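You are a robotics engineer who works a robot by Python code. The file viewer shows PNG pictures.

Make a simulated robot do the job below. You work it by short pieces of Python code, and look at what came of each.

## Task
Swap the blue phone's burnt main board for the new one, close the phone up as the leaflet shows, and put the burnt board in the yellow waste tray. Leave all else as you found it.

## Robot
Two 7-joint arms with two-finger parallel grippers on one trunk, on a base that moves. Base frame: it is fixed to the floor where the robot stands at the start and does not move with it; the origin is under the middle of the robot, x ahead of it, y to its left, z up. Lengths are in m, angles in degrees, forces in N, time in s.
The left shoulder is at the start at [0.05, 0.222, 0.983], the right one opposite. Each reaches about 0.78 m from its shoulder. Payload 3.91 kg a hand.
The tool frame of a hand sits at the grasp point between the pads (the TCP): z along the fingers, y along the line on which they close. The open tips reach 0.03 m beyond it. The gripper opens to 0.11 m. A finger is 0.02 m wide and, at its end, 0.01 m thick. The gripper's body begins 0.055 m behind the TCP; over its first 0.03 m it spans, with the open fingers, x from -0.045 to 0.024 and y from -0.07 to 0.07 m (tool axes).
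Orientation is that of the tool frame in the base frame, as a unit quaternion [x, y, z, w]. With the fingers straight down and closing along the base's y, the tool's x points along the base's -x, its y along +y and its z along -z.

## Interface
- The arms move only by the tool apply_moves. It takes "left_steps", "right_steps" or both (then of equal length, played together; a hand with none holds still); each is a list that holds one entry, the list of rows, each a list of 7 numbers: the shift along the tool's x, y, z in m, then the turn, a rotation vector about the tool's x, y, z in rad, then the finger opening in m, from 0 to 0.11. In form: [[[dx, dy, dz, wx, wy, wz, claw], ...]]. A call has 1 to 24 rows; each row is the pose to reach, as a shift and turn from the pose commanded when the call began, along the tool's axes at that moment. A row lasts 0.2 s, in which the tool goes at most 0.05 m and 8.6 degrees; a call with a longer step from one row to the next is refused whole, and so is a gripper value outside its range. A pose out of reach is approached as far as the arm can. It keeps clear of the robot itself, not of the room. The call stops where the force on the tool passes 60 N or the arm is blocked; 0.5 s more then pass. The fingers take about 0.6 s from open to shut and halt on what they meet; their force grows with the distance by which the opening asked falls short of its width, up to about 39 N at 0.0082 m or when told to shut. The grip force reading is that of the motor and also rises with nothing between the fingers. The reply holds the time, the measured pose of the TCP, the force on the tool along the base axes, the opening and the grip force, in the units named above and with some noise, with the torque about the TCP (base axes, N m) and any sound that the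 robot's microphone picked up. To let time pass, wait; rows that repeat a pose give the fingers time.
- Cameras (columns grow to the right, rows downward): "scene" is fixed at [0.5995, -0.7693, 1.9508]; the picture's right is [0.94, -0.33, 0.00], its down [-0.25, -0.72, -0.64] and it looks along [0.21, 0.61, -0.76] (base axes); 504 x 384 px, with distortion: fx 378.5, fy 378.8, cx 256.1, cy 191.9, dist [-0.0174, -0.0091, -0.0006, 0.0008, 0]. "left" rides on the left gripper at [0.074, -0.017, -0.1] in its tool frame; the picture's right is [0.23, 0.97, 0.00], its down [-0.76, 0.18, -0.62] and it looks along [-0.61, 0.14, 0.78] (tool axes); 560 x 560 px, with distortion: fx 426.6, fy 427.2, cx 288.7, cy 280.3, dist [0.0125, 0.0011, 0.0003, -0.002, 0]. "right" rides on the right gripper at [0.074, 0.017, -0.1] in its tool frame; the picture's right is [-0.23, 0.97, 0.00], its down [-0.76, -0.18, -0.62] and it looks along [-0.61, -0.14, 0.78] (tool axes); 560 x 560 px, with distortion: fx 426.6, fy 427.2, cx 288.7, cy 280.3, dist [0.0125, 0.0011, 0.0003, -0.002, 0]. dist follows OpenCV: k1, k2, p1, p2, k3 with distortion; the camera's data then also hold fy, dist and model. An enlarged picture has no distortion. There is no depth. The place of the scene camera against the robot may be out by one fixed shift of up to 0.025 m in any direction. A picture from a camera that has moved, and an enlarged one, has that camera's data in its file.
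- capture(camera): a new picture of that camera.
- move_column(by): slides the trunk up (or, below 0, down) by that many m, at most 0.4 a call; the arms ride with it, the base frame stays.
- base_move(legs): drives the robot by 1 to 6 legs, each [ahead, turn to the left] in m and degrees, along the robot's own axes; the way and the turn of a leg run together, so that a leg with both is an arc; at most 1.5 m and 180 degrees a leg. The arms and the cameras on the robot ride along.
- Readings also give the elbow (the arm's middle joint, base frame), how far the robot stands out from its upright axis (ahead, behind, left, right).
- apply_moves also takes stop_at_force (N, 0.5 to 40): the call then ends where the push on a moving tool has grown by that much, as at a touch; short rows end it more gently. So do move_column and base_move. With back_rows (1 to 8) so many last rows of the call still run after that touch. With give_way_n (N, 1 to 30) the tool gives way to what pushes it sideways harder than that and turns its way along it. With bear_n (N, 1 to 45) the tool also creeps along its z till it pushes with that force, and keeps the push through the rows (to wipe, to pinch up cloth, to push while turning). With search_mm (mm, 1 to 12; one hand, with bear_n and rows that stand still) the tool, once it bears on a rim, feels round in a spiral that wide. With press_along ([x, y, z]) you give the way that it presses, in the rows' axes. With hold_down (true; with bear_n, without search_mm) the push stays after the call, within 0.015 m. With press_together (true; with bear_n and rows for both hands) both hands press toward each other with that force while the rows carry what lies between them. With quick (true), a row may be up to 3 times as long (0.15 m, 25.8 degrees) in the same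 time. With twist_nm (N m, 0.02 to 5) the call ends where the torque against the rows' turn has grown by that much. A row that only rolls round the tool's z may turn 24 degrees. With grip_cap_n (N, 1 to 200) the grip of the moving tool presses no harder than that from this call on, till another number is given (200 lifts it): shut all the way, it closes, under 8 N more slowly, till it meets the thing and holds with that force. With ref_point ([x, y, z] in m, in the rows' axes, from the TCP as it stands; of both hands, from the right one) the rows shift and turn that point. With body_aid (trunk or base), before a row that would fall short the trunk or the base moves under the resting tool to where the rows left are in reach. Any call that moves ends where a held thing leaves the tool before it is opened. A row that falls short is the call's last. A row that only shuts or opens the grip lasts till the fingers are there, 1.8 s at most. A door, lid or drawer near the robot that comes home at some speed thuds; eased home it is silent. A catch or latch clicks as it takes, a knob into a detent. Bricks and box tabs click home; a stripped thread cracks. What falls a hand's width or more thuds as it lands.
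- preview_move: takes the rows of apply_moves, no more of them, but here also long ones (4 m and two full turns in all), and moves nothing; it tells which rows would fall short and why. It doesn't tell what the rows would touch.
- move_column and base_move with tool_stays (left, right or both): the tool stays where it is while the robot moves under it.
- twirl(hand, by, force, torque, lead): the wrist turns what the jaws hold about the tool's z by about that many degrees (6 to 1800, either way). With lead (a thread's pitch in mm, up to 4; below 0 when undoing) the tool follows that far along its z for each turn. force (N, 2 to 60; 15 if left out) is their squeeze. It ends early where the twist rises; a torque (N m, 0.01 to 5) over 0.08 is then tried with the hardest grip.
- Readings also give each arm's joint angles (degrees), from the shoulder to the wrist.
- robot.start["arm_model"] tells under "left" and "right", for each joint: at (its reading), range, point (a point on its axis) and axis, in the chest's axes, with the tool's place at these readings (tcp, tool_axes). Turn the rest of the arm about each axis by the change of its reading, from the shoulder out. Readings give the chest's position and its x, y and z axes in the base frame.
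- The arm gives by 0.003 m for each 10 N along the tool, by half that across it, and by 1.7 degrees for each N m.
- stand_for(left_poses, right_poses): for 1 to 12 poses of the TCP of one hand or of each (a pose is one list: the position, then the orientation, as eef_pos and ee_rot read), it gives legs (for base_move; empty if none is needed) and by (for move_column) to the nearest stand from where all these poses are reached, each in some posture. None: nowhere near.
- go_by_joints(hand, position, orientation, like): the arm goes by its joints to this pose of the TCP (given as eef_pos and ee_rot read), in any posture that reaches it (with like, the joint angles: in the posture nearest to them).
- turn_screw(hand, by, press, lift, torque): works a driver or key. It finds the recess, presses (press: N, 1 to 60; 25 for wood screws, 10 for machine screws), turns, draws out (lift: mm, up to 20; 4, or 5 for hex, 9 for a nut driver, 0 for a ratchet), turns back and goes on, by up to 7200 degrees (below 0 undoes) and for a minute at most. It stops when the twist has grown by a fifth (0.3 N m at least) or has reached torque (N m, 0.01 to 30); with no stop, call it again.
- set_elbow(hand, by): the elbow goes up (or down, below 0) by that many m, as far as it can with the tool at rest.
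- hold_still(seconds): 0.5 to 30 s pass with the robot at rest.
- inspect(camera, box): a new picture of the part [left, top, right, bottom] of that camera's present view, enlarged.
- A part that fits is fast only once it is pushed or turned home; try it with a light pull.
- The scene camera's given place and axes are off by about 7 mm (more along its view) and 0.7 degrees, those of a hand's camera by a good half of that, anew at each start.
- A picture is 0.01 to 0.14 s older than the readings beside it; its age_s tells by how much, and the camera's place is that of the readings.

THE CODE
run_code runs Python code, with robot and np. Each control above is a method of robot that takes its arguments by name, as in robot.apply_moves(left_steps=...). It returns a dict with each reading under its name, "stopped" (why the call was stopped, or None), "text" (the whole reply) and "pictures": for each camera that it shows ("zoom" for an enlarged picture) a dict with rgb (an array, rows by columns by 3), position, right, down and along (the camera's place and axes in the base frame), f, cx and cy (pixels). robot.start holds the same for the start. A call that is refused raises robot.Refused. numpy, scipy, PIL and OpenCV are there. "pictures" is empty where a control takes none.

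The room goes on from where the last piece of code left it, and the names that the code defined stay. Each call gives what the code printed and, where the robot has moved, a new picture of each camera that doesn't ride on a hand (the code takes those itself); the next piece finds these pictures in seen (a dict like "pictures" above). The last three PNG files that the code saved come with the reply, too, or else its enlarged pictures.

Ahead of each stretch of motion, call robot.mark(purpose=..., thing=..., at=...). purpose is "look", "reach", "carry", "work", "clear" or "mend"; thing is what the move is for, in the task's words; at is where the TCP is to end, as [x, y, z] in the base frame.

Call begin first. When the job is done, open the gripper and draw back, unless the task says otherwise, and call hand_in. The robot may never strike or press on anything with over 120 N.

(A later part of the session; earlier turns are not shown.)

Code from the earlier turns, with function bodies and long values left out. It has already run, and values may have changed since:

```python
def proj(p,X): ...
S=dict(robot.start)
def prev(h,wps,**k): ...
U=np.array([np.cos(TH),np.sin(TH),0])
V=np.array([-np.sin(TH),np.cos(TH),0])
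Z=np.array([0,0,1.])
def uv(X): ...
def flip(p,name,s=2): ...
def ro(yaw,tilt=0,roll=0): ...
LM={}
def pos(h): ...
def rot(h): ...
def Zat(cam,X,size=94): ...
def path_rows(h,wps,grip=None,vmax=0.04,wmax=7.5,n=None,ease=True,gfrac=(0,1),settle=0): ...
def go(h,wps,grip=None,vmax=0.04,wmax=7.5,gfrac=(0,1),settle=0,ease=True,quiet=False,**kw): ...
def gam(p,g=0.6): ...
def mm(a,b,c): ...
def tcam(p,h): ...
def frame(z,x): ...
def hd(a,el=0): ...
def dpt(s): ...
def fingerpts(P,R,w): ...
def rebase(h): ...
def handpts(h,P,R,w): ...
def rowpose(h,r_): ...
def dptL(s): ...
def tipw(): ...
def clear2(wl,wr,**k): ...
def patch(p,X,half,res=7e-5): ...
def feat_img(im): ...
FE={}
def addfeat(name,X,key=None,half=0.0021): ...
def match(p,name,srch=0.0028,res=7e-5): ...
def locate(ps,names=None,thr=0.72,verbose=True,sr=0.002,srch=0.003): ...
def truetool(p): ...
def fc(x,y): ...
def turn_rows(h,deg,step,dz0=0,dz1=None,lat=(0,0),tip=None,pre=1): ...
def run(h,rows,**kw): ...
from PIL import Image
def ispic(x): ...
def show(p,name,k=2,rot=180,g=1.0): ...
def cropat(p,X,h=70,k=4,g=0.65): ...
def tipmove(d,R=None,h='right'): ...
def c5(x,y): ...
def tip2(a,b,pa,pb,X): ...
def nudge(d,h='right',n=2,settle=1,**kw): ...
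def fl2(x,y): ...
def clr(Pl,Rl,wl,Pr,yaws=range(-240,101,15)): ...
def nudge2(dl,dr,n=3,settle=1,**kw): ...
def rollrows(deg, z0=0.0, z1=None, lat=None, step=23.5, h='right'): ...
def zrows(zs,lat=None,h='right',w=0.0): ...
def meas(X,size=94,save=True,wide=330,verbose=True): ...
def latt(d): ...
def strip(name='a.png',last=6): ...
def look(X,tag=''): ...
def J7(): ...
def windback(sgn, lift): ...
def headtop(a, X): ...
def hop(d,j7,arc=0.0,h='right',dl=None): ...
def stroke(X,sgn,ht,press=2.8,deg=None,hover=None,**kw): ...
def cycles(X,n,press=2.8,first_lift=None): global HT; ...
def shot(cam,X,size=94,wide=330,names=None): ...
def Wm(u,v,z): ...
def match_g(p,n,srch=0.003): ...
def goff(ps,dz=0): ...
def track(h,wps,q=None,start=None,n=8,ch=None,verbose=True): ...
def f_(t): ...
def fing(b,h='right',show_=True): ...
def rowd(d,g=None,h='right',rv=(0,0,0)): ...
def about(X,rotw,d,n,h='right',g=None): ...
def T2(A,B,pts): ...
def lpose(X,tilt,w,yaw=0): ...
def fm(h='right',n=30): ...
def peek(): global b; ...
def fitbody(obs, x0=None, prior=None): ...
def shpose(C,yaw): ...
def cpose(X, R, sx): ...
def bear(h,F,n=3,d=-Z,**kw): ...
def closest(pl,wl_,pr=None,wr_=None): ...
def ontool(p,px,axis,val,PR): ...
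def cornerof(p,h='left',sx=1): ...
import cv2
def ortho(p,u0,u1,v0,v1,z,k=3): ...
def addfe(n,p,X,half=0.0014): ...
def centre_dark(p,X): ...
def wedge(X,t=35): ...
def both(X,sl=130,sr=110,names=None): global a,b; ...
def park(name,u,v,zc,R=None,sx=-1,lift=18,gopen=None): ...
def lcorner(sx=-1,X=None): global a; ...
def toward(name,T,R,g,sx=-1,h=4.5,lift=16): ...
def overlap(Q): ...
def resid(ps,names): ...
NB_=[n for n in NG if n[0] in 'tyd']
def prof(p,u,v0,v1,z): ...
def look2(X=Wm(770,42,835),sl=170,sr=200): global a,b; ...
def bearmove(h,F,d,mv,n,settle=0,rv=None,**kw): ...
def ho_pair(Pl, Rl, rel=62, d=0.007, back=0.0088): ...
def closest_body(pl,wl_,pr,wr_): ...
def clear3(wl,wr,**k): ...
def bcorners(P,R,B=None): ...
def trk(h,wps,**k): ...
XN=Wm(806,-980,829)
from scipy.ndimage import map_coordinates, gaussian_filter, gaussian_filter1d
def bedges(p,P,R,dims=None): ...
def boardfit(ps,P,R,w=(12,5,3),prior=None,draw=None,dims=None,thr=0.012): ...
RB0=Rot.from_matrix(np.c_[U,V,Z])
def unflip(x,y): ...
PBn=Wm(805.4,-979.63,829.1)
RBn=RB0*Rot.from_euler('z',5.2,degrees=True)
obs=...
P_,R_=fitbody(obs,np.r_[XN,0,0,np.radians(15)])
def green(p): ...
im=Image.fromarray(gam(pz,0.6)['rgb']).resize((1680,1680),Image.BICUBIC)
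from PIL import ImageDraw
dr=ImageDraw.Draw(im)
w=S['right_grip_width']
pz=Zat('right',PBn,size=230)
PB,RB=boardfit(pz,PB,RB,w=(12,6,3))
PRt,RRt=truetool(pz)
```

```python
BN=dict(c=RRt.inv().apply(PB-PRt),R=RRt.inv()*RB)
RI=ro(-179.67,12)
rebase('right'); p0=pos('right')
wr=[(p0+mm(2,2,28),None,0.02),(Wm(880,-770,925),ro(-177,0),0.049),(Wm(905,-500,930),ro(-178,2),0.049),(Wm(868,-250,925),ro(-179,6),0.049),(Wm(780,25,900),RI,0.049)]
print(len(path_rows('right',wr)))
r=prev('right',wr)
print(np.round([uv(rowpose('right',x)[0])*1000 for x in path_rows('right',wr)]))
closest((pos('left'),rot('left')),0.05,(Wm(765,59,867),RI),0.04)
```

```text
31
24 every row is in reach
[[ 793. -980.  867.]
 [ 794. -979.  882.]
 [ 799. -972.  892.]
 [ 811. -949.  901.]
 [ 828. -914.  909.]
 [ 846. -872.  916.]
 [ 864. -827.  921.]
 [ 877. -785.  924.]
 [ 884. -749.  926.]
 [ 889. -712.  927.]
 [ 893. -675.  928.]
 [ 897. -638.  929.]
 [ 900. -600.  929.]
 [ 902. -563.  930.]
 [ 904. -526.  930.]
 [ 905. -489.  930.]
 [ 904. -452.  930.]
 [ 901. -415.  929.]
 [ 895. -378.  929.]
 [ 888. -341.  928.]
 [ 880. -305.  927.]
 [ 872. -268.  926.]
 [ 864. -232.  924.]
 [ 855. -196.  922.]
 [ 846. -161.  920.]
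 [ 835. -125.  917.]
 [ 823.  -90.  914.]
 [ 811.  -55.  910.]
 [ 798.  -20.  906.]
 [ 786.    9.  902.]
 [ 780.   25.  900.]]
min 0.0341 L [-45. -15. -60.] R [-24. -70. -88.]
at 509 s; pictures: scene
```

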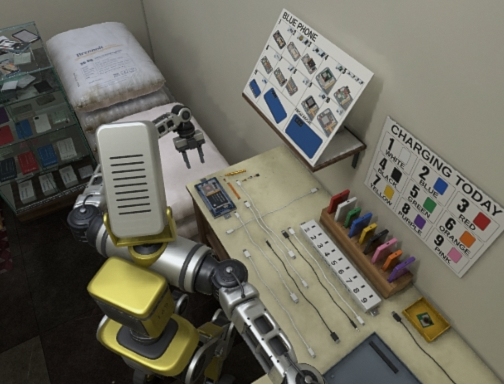

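```python
def lowedge(P,R):
    Pb=P+R.apply(BN['c']); Rb=R*BN['R']
    return np.array([uv(Pb+Rb.apply([0.0209,s*0.0196,-0.0009]))*1000 for s in(-1,1)])
le=lowedge(np.zeros(3),RI).mean(0); PI=Wm(*(np.array([791.3,58.8,832.3])-le)); print(uv(PI)*1000)
robot.mark(purpose='carry',thing='new main board',at=[float(x) for x in PI])
go('right',wr[:3])
print(S['right_grip_width'],S['right_finger_force']); assert S['right_grip_width']>0.0375
w2=[wr[3],(Wm(785,20,902),RI,0.045),(PI+mm(-1,-3,18),RI,0.025),(PI+mm(-1,0,10),RI,0.008)]
r=prev('right',w2); assert 'every row is in reach' in r['text']
go('right',w2,settle=1)
XB=Wm(778,58.7,835)
b=shot('right',XB,size=230,wide=540,names=NB_+['b1','b2','b3']); flip(gam(b[0],0.65),'b.png',2)
a=shot('left',XB,size=130,wide=300,names=NB_+['b1','b2','b3']); flip(gam(a[0],0.65),'a.png',2)
```

```text
[764.8649  58.4522 867.8278]
right t 512.2 uvz [ 0.9067 -0.5006  0.9296] err [ 1.7 -0.6 -0.4] ytr [-178.02    1.98   -0.26] F [-0.3  0.3  0.2] w 0.0383 ff 11.0 J [ 62 110 -60 125 -79  88  52] stop None
0.0383 11.0
16 every row is in reach
right t 515.8 uvz [0.7661 0.0579 0.8811] err [ 2.2 -0.6  3.3] ytr [-179.48   11.91   -0.3 ] F [ 0.8 -0.1 -0.1] w 0.0383 ff 10.6 J [ 82  -7 -78  53 -92  95  96] stop None
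loc 16 d [ 0.43 -1.02 -0.75] [ 0.   -0.07  0.18] rms 0.134 ['b3', 'b3']
loc 2 d [0.75 1.29 0.45] [-0.01  0.04  0.07] rms 0.098 []
at 516 s; pictures: scene, b.png, a.png
```

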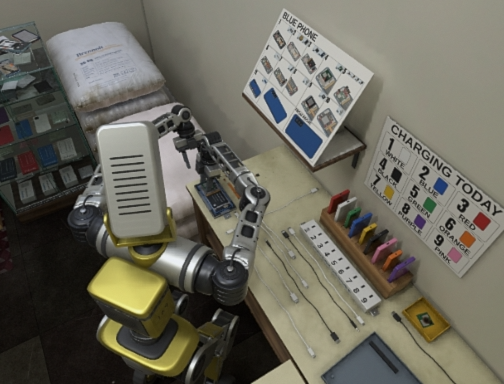

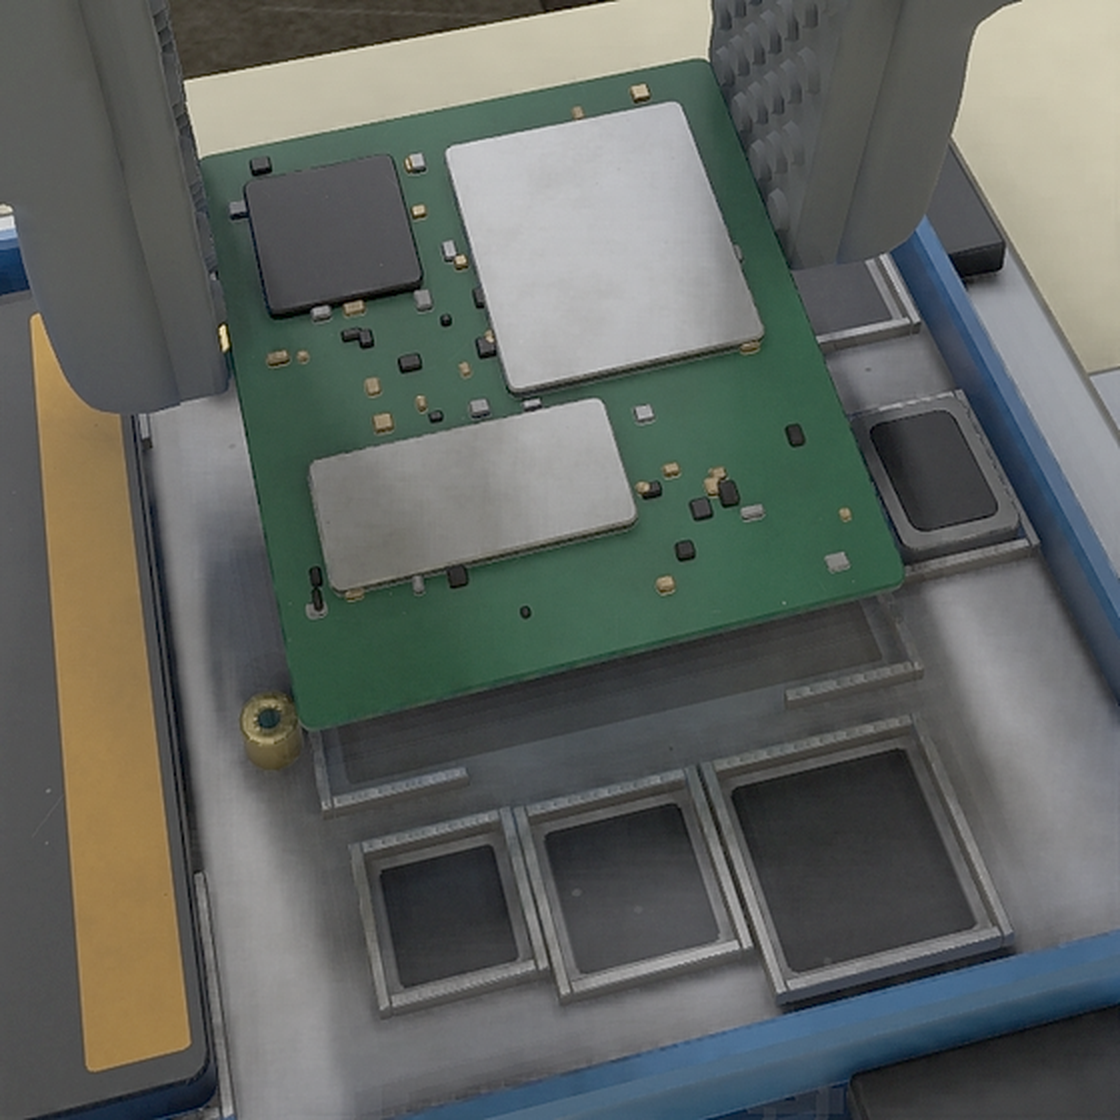

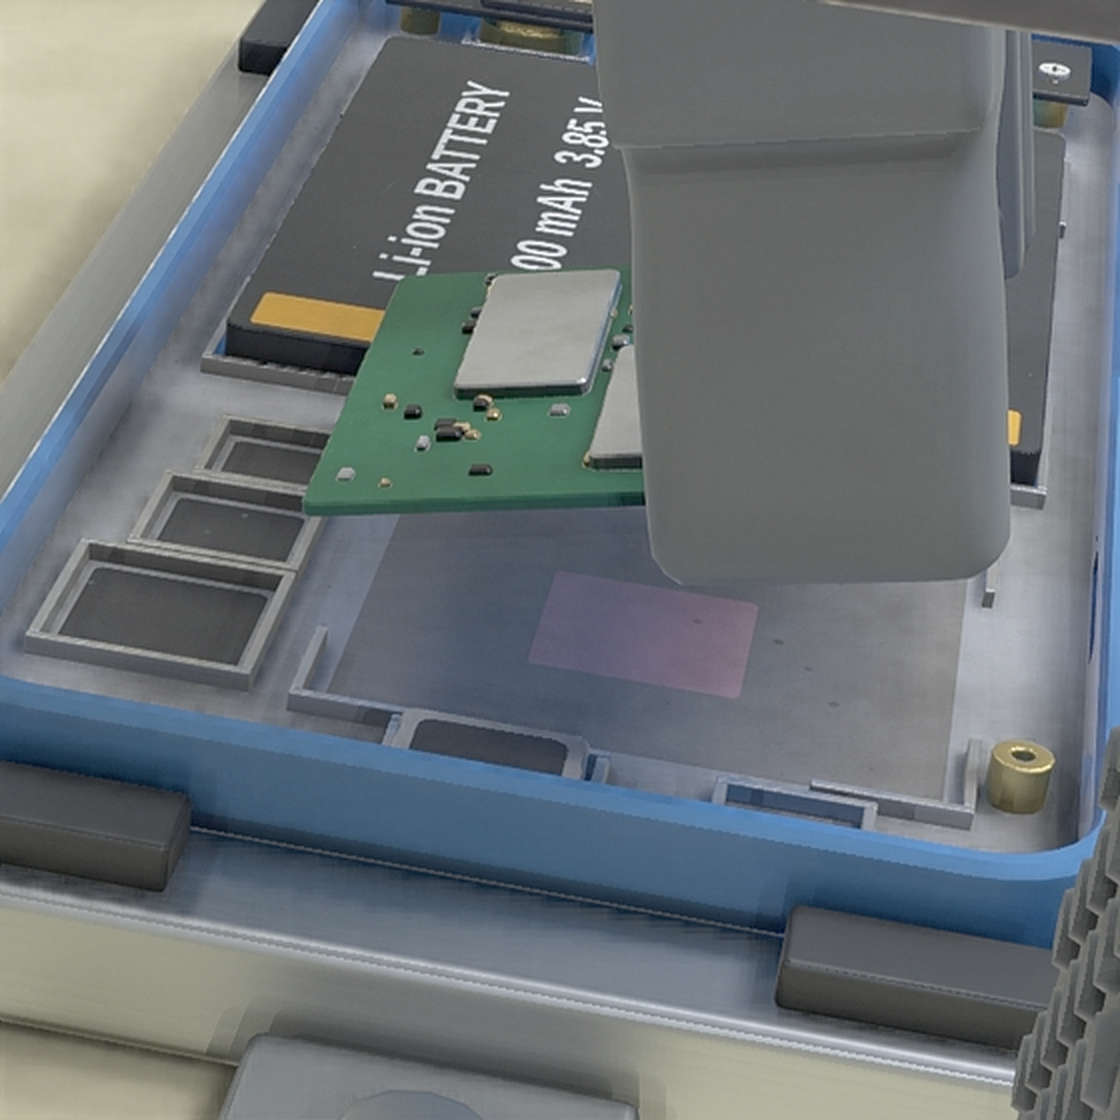

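```python
def orth2(p,u0,u1,v0,v1,z,k=20,name='a.png',grid=1,g=0.65,polys=()):
    # u to the right, v up
    us=u0+(np.arange(int((u1-u0)*k))+0.5)/k; vs=v1-(np.arange(int((v1-v0)*k))+0.5)/k; Uu,Vv=np.meshgrid(us,vs)
    X=np.outer(Uu.ravel(),U)/1000+np.outer(Vv.ravel(),V)/1000+np.array([0,0,z/1000]); q=proj(p,X).astype(np.float32).reshape(*Uu.shape,2)
    im=Image.fromarray(cv2.remap(gam(p,g)['rgb'],q[...,0],q[...,1],cv2.INTER_CUBIC)); dr=ImageDraw.Draw(im)
    for u in np.arange(np.ceil(u0),u1,grid):
        dr.line([((u-u0)*k,0),((u-u0)*k,6)],fill='yellow')
        if u%(2*grid)==0: dr.text(((u-u0)*k-8,8),'%g'%u,fill='yellow')
    for v in np.arange(np.ceil(v0),v1,grid):
        dr.line([(0,(v1-v)*k),(6,(v1-v)*k)],fill='yellow')
        if v%(2*grid)==0: dr.text((8,(v1-v)*k-5),'%g'%v,fill='yellow')
    for pl,col in polys:
        pts=[((x-u0)*k,(v1-y)*k) for x,y in pl]; dr.line(pts+pts[:1],fill=col)
    if name: im.save(name)
    return im
BAYb=b; BAYa=a
bz=shot('right',Wm(797,58.7,833),size=170,wide=540,names=NB_)
orth2(bz[0],780,815,32,84,833.8,k=24,name='a.png'); BAYz=bz
print(LM.keys()); print({k:np.round(uv(v[0])*1000,2).tolist() for k,v in FE.items() if k in ('b1','b2','b3')})
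```

```text
loc 14 d [ 0.42 -0.96 -1.31] [-0.1   0.02  0.19] rms 0.033 []
dict_keys(['H1', 'H2', 'H3', 'H4', 'H5', 'L1', 'L2', 'L3', 'boltL', 'boltR', 'camBL', 'camBR', 'camTL', 'camTR', 'corner', 'nb1', 'nb2', 'nb3', 'nb4', 'tBR', 'tFR', 'cM', 'cR', 'cW', 'cY', 'cn', 'dcap', 'dring', 'dtip', 'ear', 'fx1', 'fx2', 'fx3', 'fx4', 'g1', 'g2', 'g3', 'g4', 'qr', 'scr1', 'scr2', 'scr3', 'scr4', 'scr5', 'sh1', 'sh2', 'sh3', 'sh4', 'tM1', 'tM2', 'y1', 'y2', 'y3', 'y4'])
{'b1': [745.83, 74.11, 835.65], 'b2': [753.81, 35.67, 835.65], 'b3': [786.76, 35.88, 835.65]}
at 516 s; pictures: a.png
```

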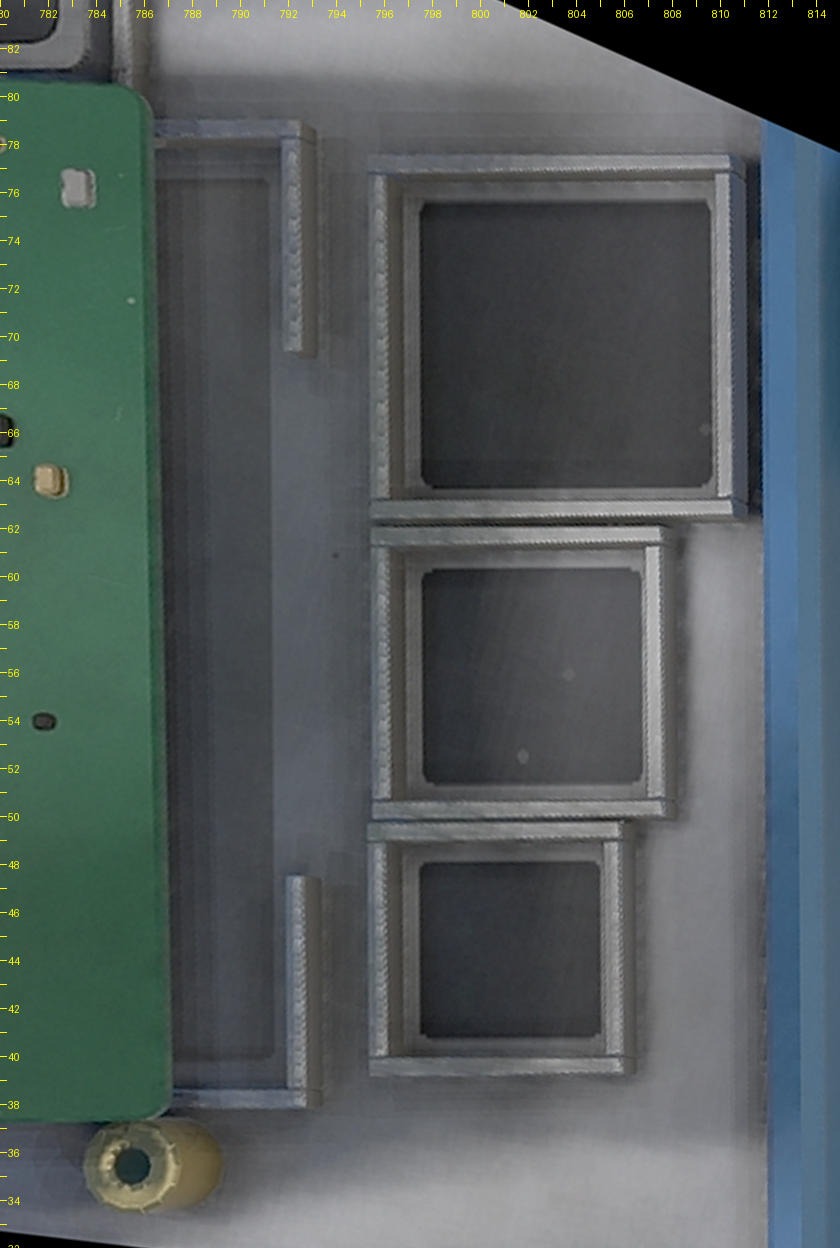

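```python
NP=[]
for i,(u,v,z) in enumerate([(795.8,77.0,833.8),(795.9,62.2,833.8),(795.8,49.8,833.8),(795.8,39.8,833.8),(809.6,77.0,833.8),(807.3,50.3,833.8),(805.4,39.8,833.8),(807.3,62.0,833.8)]):
    addfe('p%d'%i,bz[0],Wm(u,v,z),half=0.0016); NP.append('p%d'%i)
ims=[orth2(bz[0],787,795,v0,v0+8,833.8,k=70,name=None,g=0.55) for v0 in (73,35.5)]
o=Image.new('RGB',(1120,560)); o.paste(ims[0],(0,0)); o.paste(ims[1],(560,0)); o.save('a.png')
def bmeas(size=230,fit=True):
    global b,PB,RB
    b=shot('right',Wm(782,58.7,835),size=size,wide=540,names=NB_+NP); P,R=truetool(b[0])
    PB,RB=P+R.apply(BN['c']),R*BN['R']
    if fit: PB,RB=boardfit(b[0],PB,RB,w=(6,3),prior=np.array([3e-4,3e-4,2e-4,3e-3,3e-3,1e-2]))
    le=np.array([uv(PB+RB.apply([0.0209,s*0.0196,-0.0009]))*1000 for s in(-1,1)]); print('low edge',le.round(2).tolist(),'mid',le.mean(0).round(2),'in tool',(R.inv().apply(PB-P)*1000).round(2))
    flip(gam(b[0],0.65),'b.png',2); return le
le=bmeas()
```

```text
loc 29 d [ 0.45 -1.03 -1.41] [-0.08  0.06  0.2 ] rms 0.035 []
board n 119 inl 106 med 0.21 c [772.72  56.68 849.79] rot(uvz) [-0.46 12.94  1.36]
low edge [[793.36, 37.55, 844.33], [792.4, 76.74, 844.12]] mid [792.88  57.14 844.23] in tool [12.45 -0.08 28.04]
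at 516 s; pictures: a.png, b.png
```

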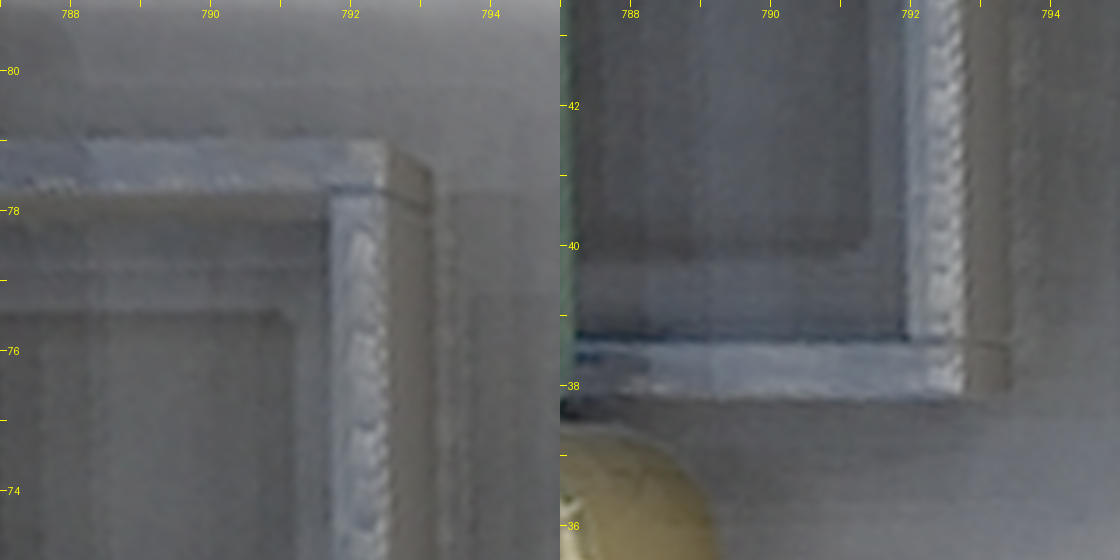

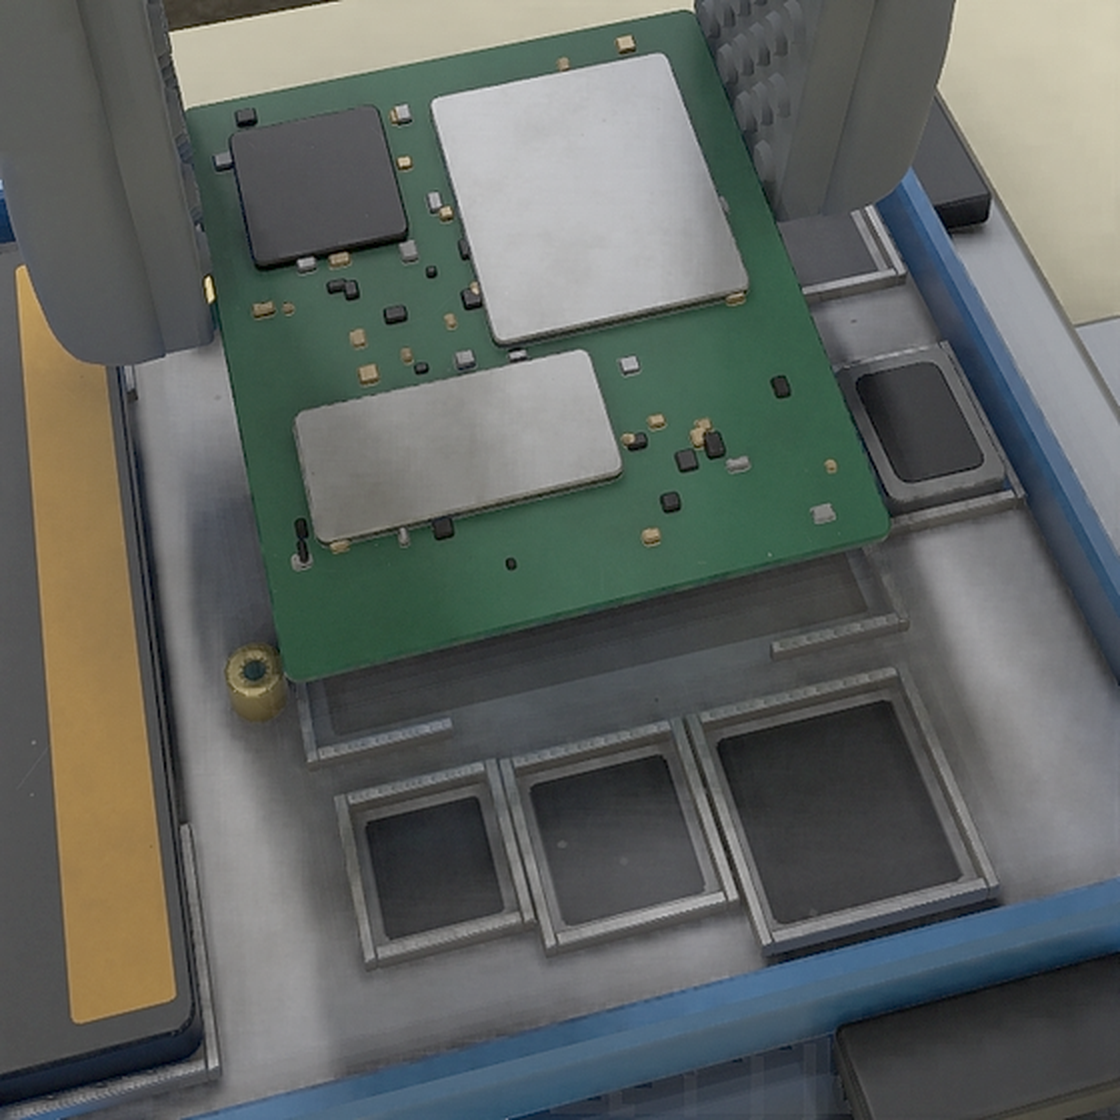

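```python
def bmove(le,T,yaw=0.36,n=3,reb=True,**kw):
    if reb: rebase('right')
    y=np.degrees(np.arctan2(le[0,0]-le[1,0],le[1,1]-le[0,1])); X=Wm(*le.mean(0)); d=Wm(*T)-X
    rows=about(X,np.radians(yaw-y)*Z,d,n,'right'); print('d',(uv(d)*1000).round(2),'dyaw',round(yaw-y,2))
    return run('right',rows+[rows[-1]],**kw)
bmove(le,(790.6,58.47,835.8))
le=bmeas()
```

```text
d [-2.28  1.33 -8.43] dyaw -1.04
right t 516.7 uvz [0.7642 0.0603 0.8704] err [ 0.4  0.7 -2.3] ytr [-180.84   11.92   -0.29] F [-0.3  0.1 -0.2] w 0.0383 ff 10.7 J [ 82  -8 -78  52 -93  94  97] stop None
  M [0.03, 0.01, -0.02]
loc 29 d [-0.28 -0.74  1.03] [-0.06 -0.    0.25] rms 0.038 []
board n 120 inl 108 med 0.24 c [770.02  59.2  841.36] rot(uvz) [-0.02 12.69 -0.11]
low edge [[790.17, 39.56, 835.91], [790.25, 78.76, 835.88]] mid [790.21  59.16 835.9 ] in tool [12.27 -0.06 28.13]
at 517 s; pictures: scene, b.png
```

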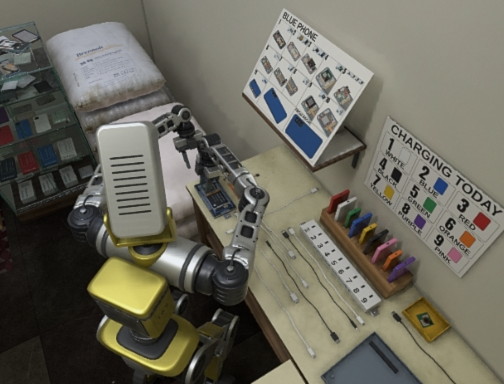

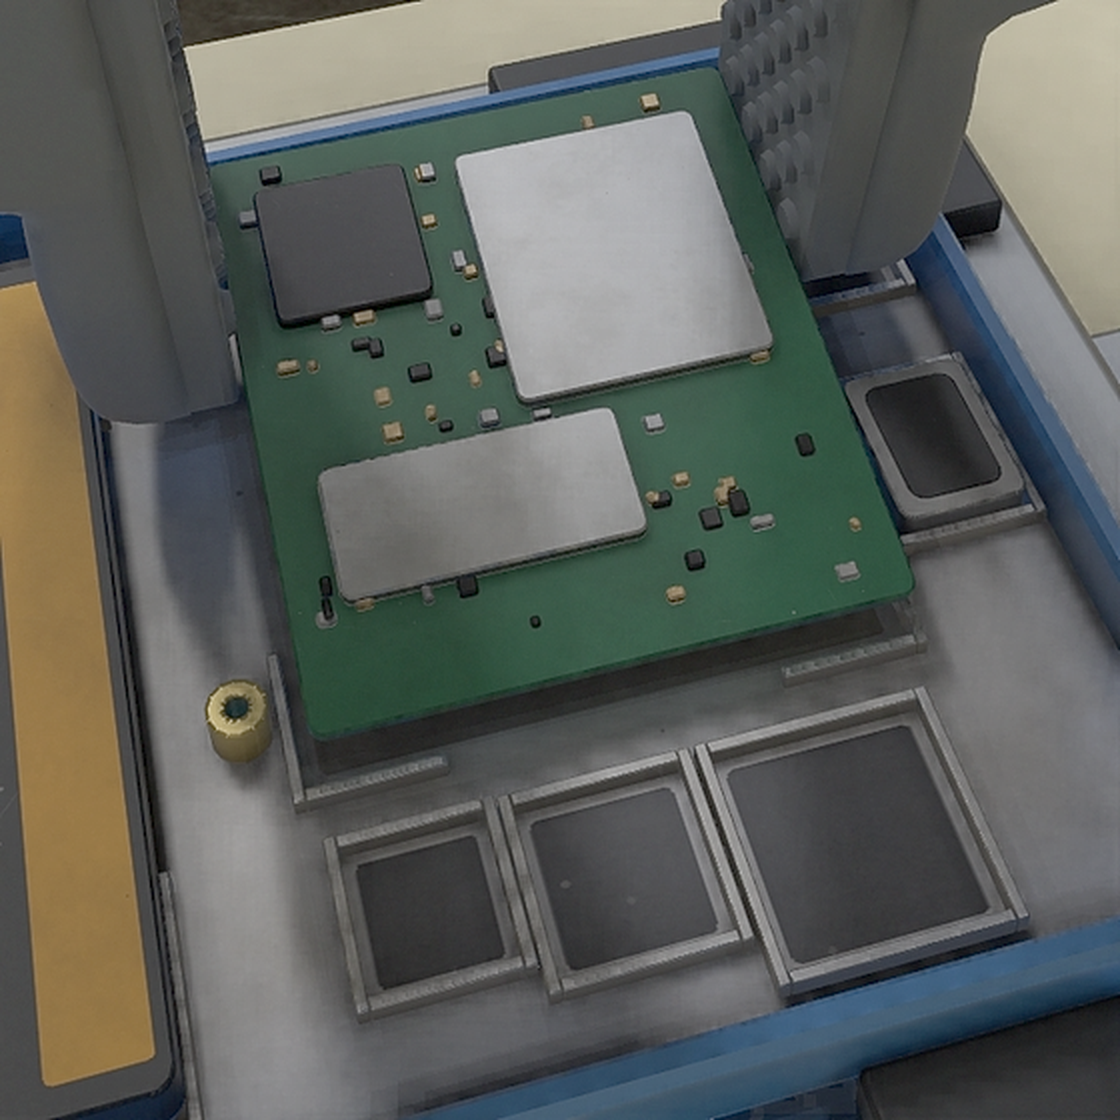

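```python
X=Wm(*le.mean(0))
rows=about(X,np.radians(1.5)*U+np.radians(0.25)*Z,mm(0.5,-0.1,-2.5),3,'right')
run('right',rows+[rows[-1]],stop_at_force=3)
le=bmeas()
```

```text
right t 517.6 uvz [0.7643 0.0583 0.8689] err [ 0.  -0.2 -1.3] ytr [-180.34   12.11   -1.56] F [ 0.6 -0.5  2.1] w 0.0383 ff 10.6 J [ 81  -6 -78  55 -93  92  97] stop None
  M [-0.06, -0.09, -0.03]
loc 27 d [ 0.01 -1.1   0.1 ] [-0.04 -0.02  0.2 ] rms 0.036 []
board n 120 inl 108 med 0.24 c [770.4   57.64 838.87] rot(uvz) [ 1.18 12.83  0.52]
low edge [[790.71, 38.3, 832.93], [790.45, 77.49, 833.77]] mid [790.58  57.9  833.35] in tool [12.27 -0.08 28.15]
at 518 s; pictures: scene, b.png
```

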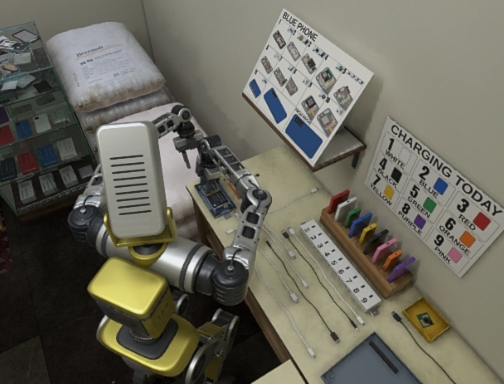

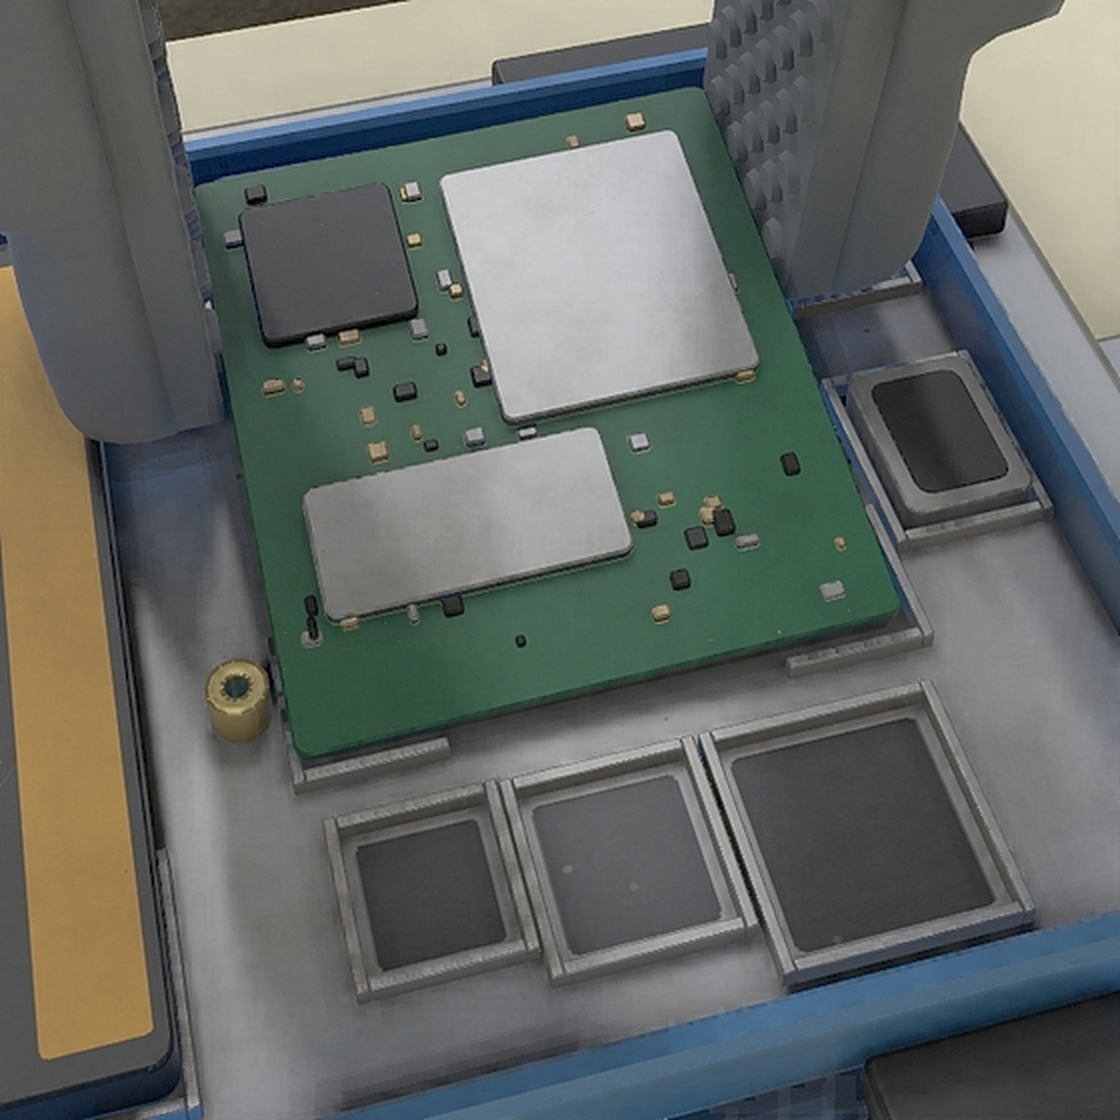

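```python
a=shot('left',Wm(787,60,834),size=94,wide=300,names=NB_+NP); flip(gam(a[0],0.65),'a.png',2)
bz=shot('right',Wm(790,42,834),size=94,wide=540,names=NB_+NP); flip(gam(bz[0],0.6),'b.png',2)
PBj,RBj=boardfit([b[0],a[0]],PB,RB,w=(6,3))
print(np.array([uv(PBj+RBj.apply([0.0209,s*0.0196,-0.0009]))*1000 for s in(-1,1)]).round(2))
```

```text
loc 15 d [-0.84 -0.27  1.47] [ 0.04 -0.02  0.31] rms 0.063 ['y4', 't7']
loc 23 d [ 0.11 -1.12 -0.01] [-0.04  0.04  0.2 ] rms 0.038 []
board n 131 inl 112 med 0.25 c [770.3   57.67 838.73] rot(uvz) [ 1.26 12.93  0.47]
[[790.57  38.32 832.73]
 [790.35  77.5  833.62]]
at 518 s; pictures: a.png, b.png
```

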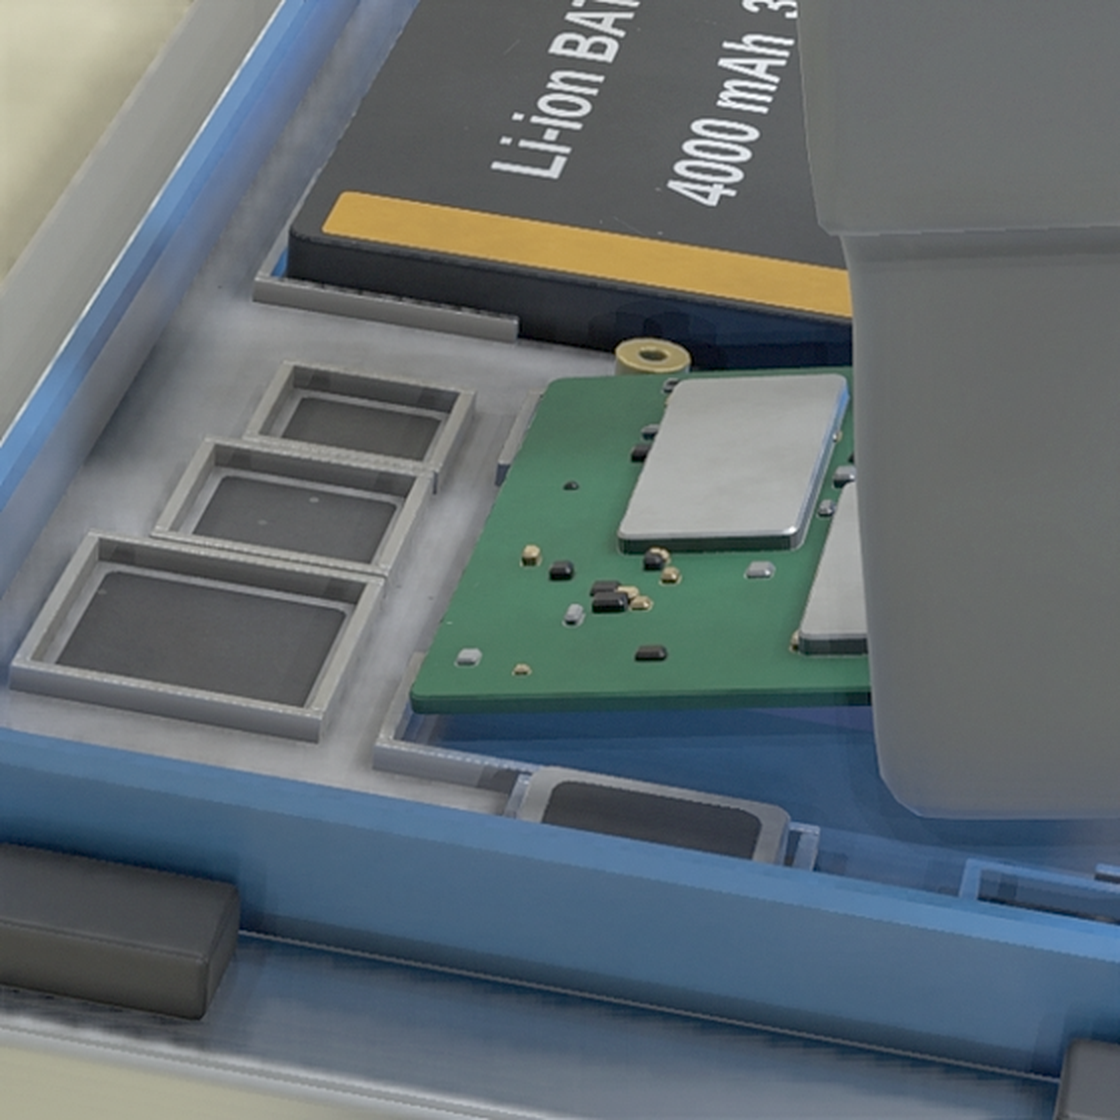

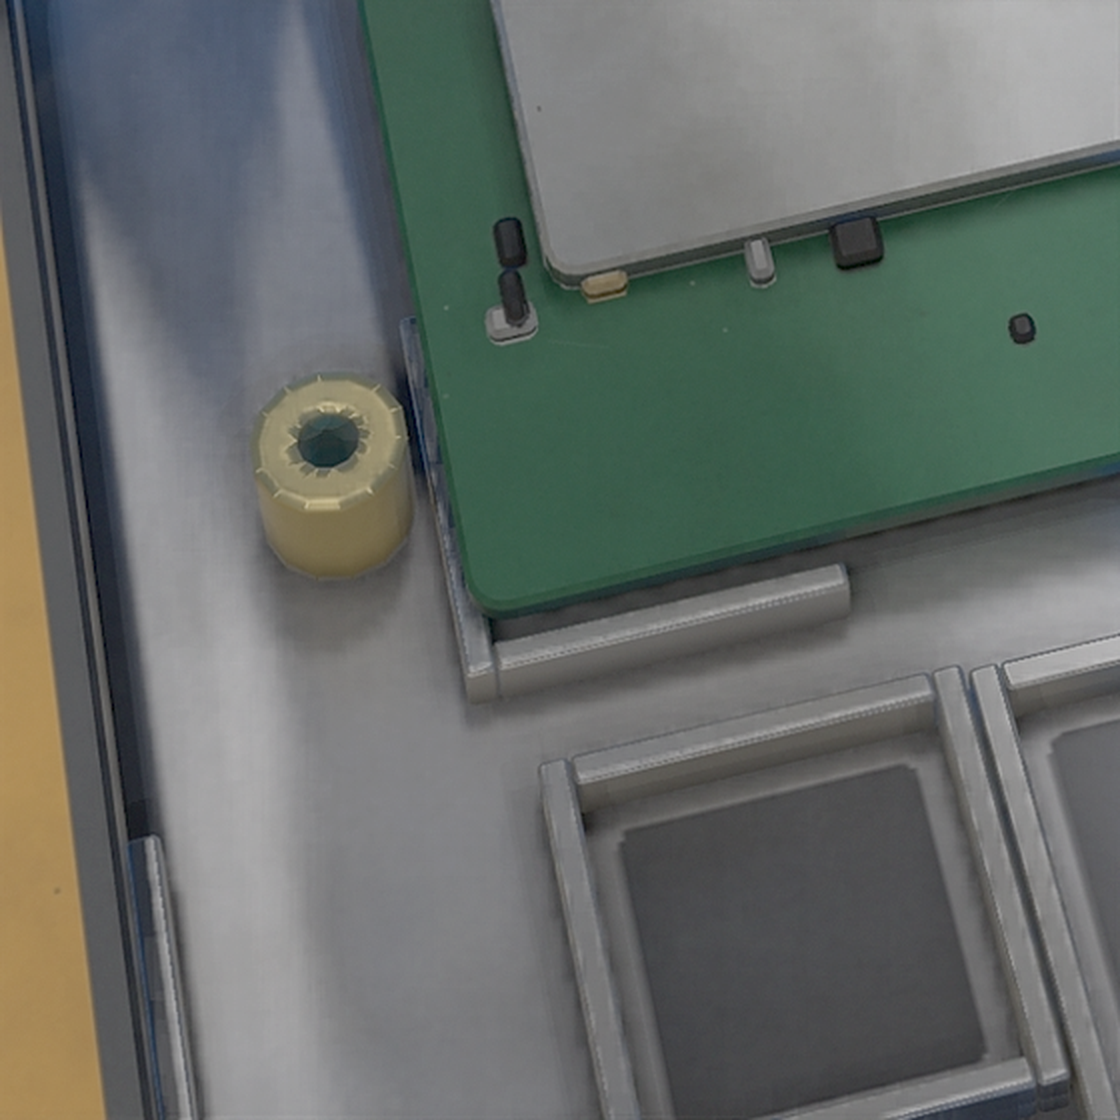

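```python
nudge(mm(0,1.1,-0.7),'right',n=2,settle=1)
le=bmeas()
a=shot('left',Wm(787,60,834),size=94,wide=300,names=NB_+NP); flip(gam(a[0],0.65),'a.png',2)
```

```text
right t 518.3 uvz [0.7639 0.06   0.8682] err [-0.4  0.4 -1.3] ytr [-180.36   12.12   -1.53] F [ 0.1 -0.3  0.5] w 0.0385 ff 10.7 J [ 81  -6 -78  54 -93  92  97] stop None
  M [-0.05, 0.01, 0.0]
loc 27 d [-0.19 -1.17  0.65] [-0.04 -0.09  0.21] rms 0.035 []
board n 120 inl 107 med 0.21 c [769.94  59.21 838.65] rot(uvz) [ 1.12 12.72  0.48]
low edge [[790.24, 39.84, 832.78], [790.0, 79.04, 833.58]] mid [790.12  59.44 833.18] in tool [12.29 -0.08 28.12]
loc 15 d [-0.79 -0.27  1.36] [ 0.02 -0.04  0.29] rms 0.057 ['y4']
at 518 s; pictures: scene, b.png, a.png
```

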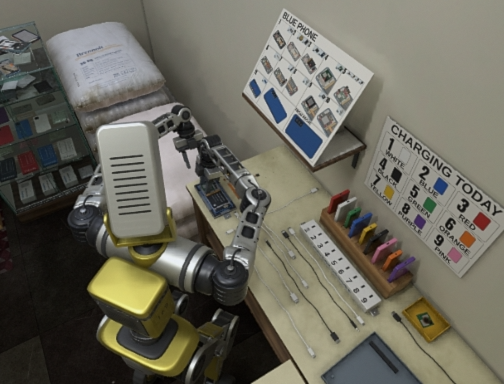

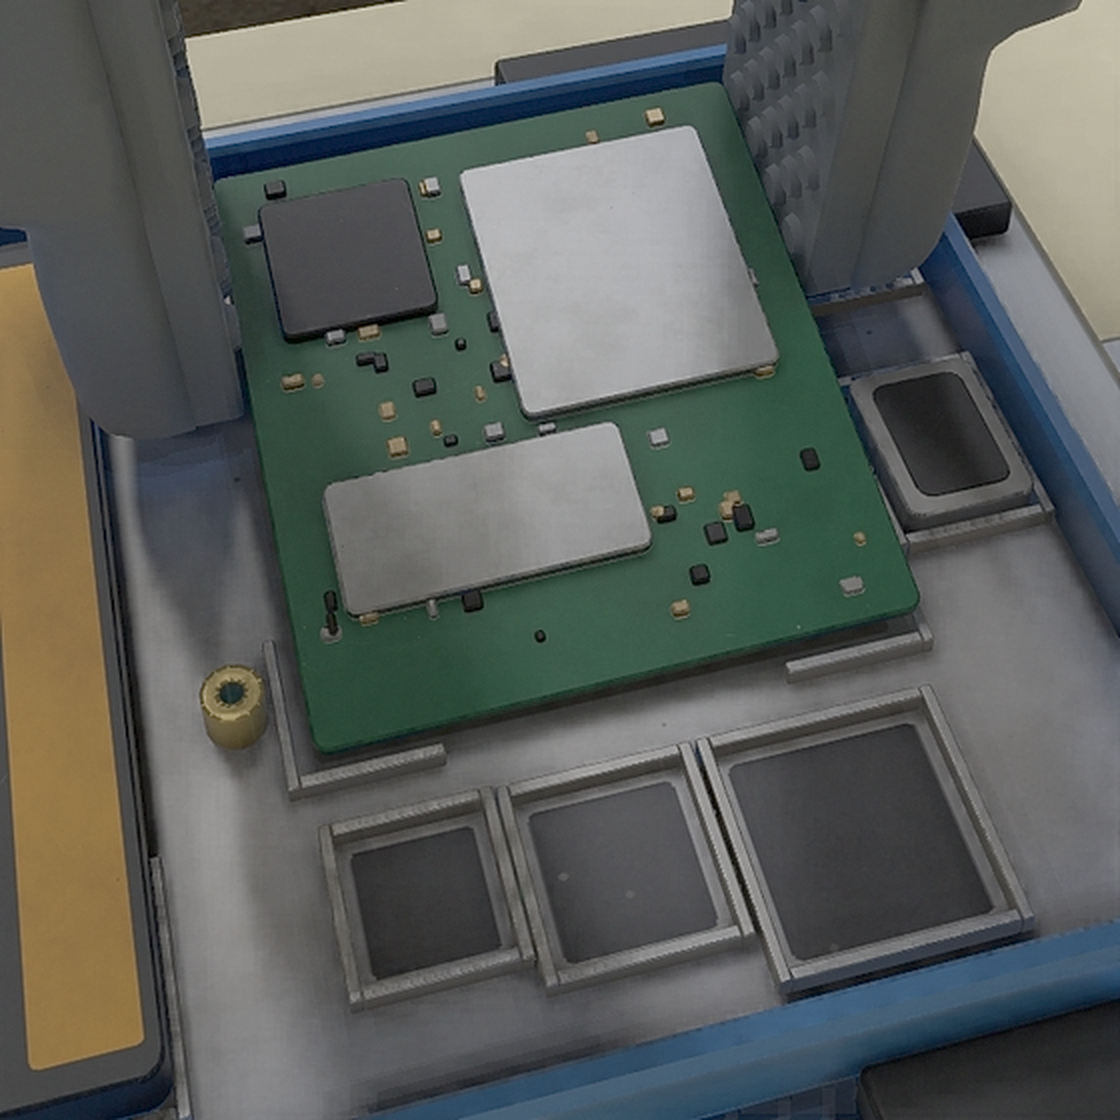

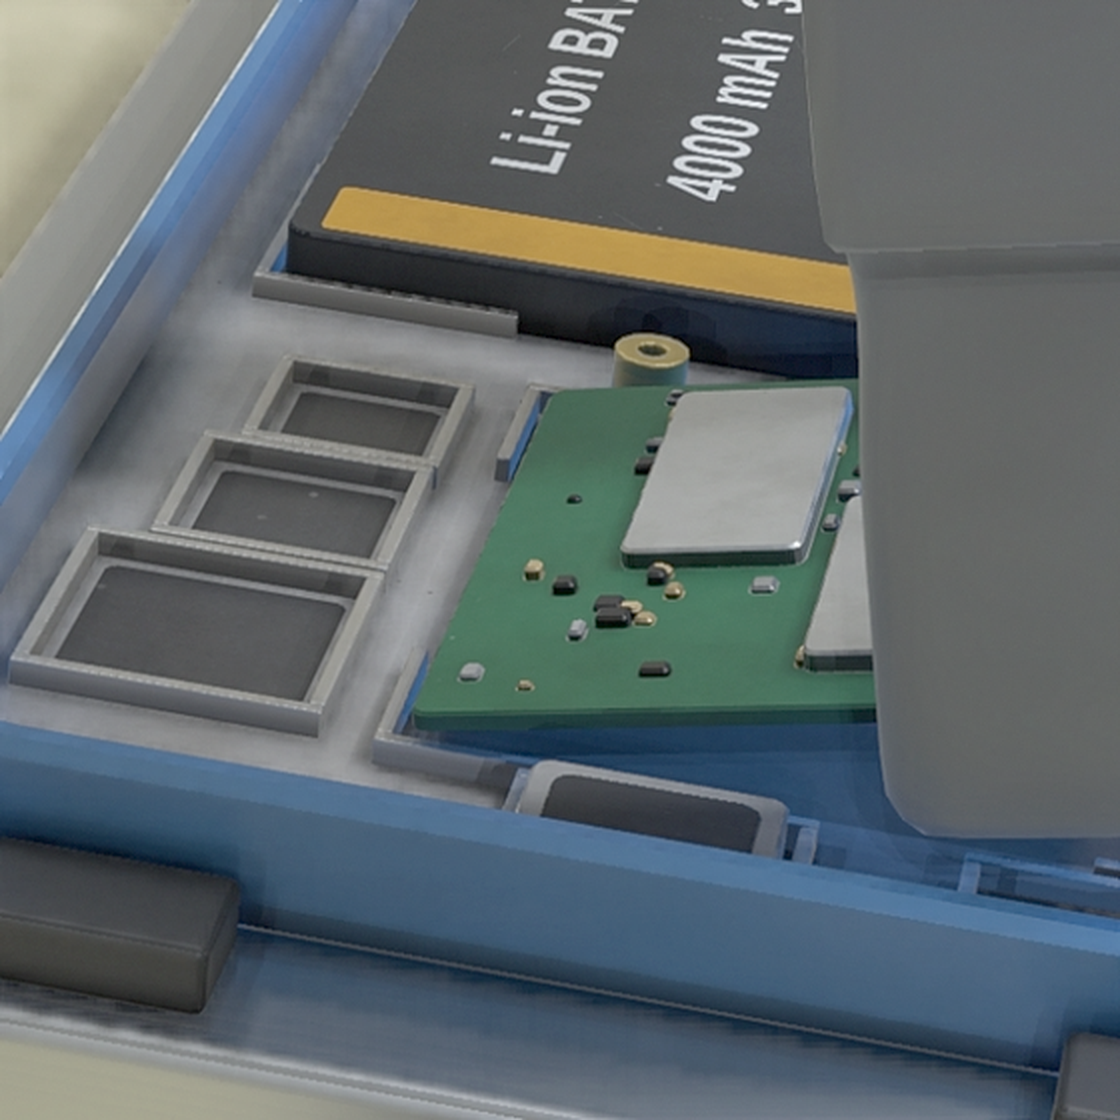

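```python
rows=[rowd(mm(0.1,0,-1.0),None,'right'),rowd(mm(0.3,-0.4,-1.4),None,'right'),rowd(mm(0.7,-1.0,-1.7),None,'right'),rowd(mm(1.0,-1.3,-1.9),None,'right')]
run('right',rows+[rows[-1]])
le=bmeas()
a=shot('left',Wm(787,60,834),size=94,wide=300,names=NB_+NP); flip(gam(a[0],0.65),'a.png',2)
```

```text
right t 519.4 uvz [0.764  0.059  0.8673] err [-1.4  0.7 -0.3] ytr [-180.26   11.98   -1.82] F [0.3 1.4 3. ] w 0.0385 ff 10.8 J [ 81  -6 -78  55 -94  92  97] stop None
  M [0.14, -0.09, 0.05]
loc 27 d [-0.38 -0.59  0.37] [-0.02 -0.07  0.25] rms 0.037 []
board n 120 inl 110 med 0.2 c [769.75  58.93 837.55] rot(uvz) [ 1.49 12.15  0.67]
low edge [[790.16, 39.66, 831.74], [789.81, 78.84, 832.8]] mid [789.99  59.25 832.27] in tool [12.23 -0.09 28.1 ]
loc 14 d [-0.98 -0.09  1.61] [ 0.07 -0.07  0.32] rms 0.053 ['y4']
at 519 s; pictures: scene, b.png, a.png
```

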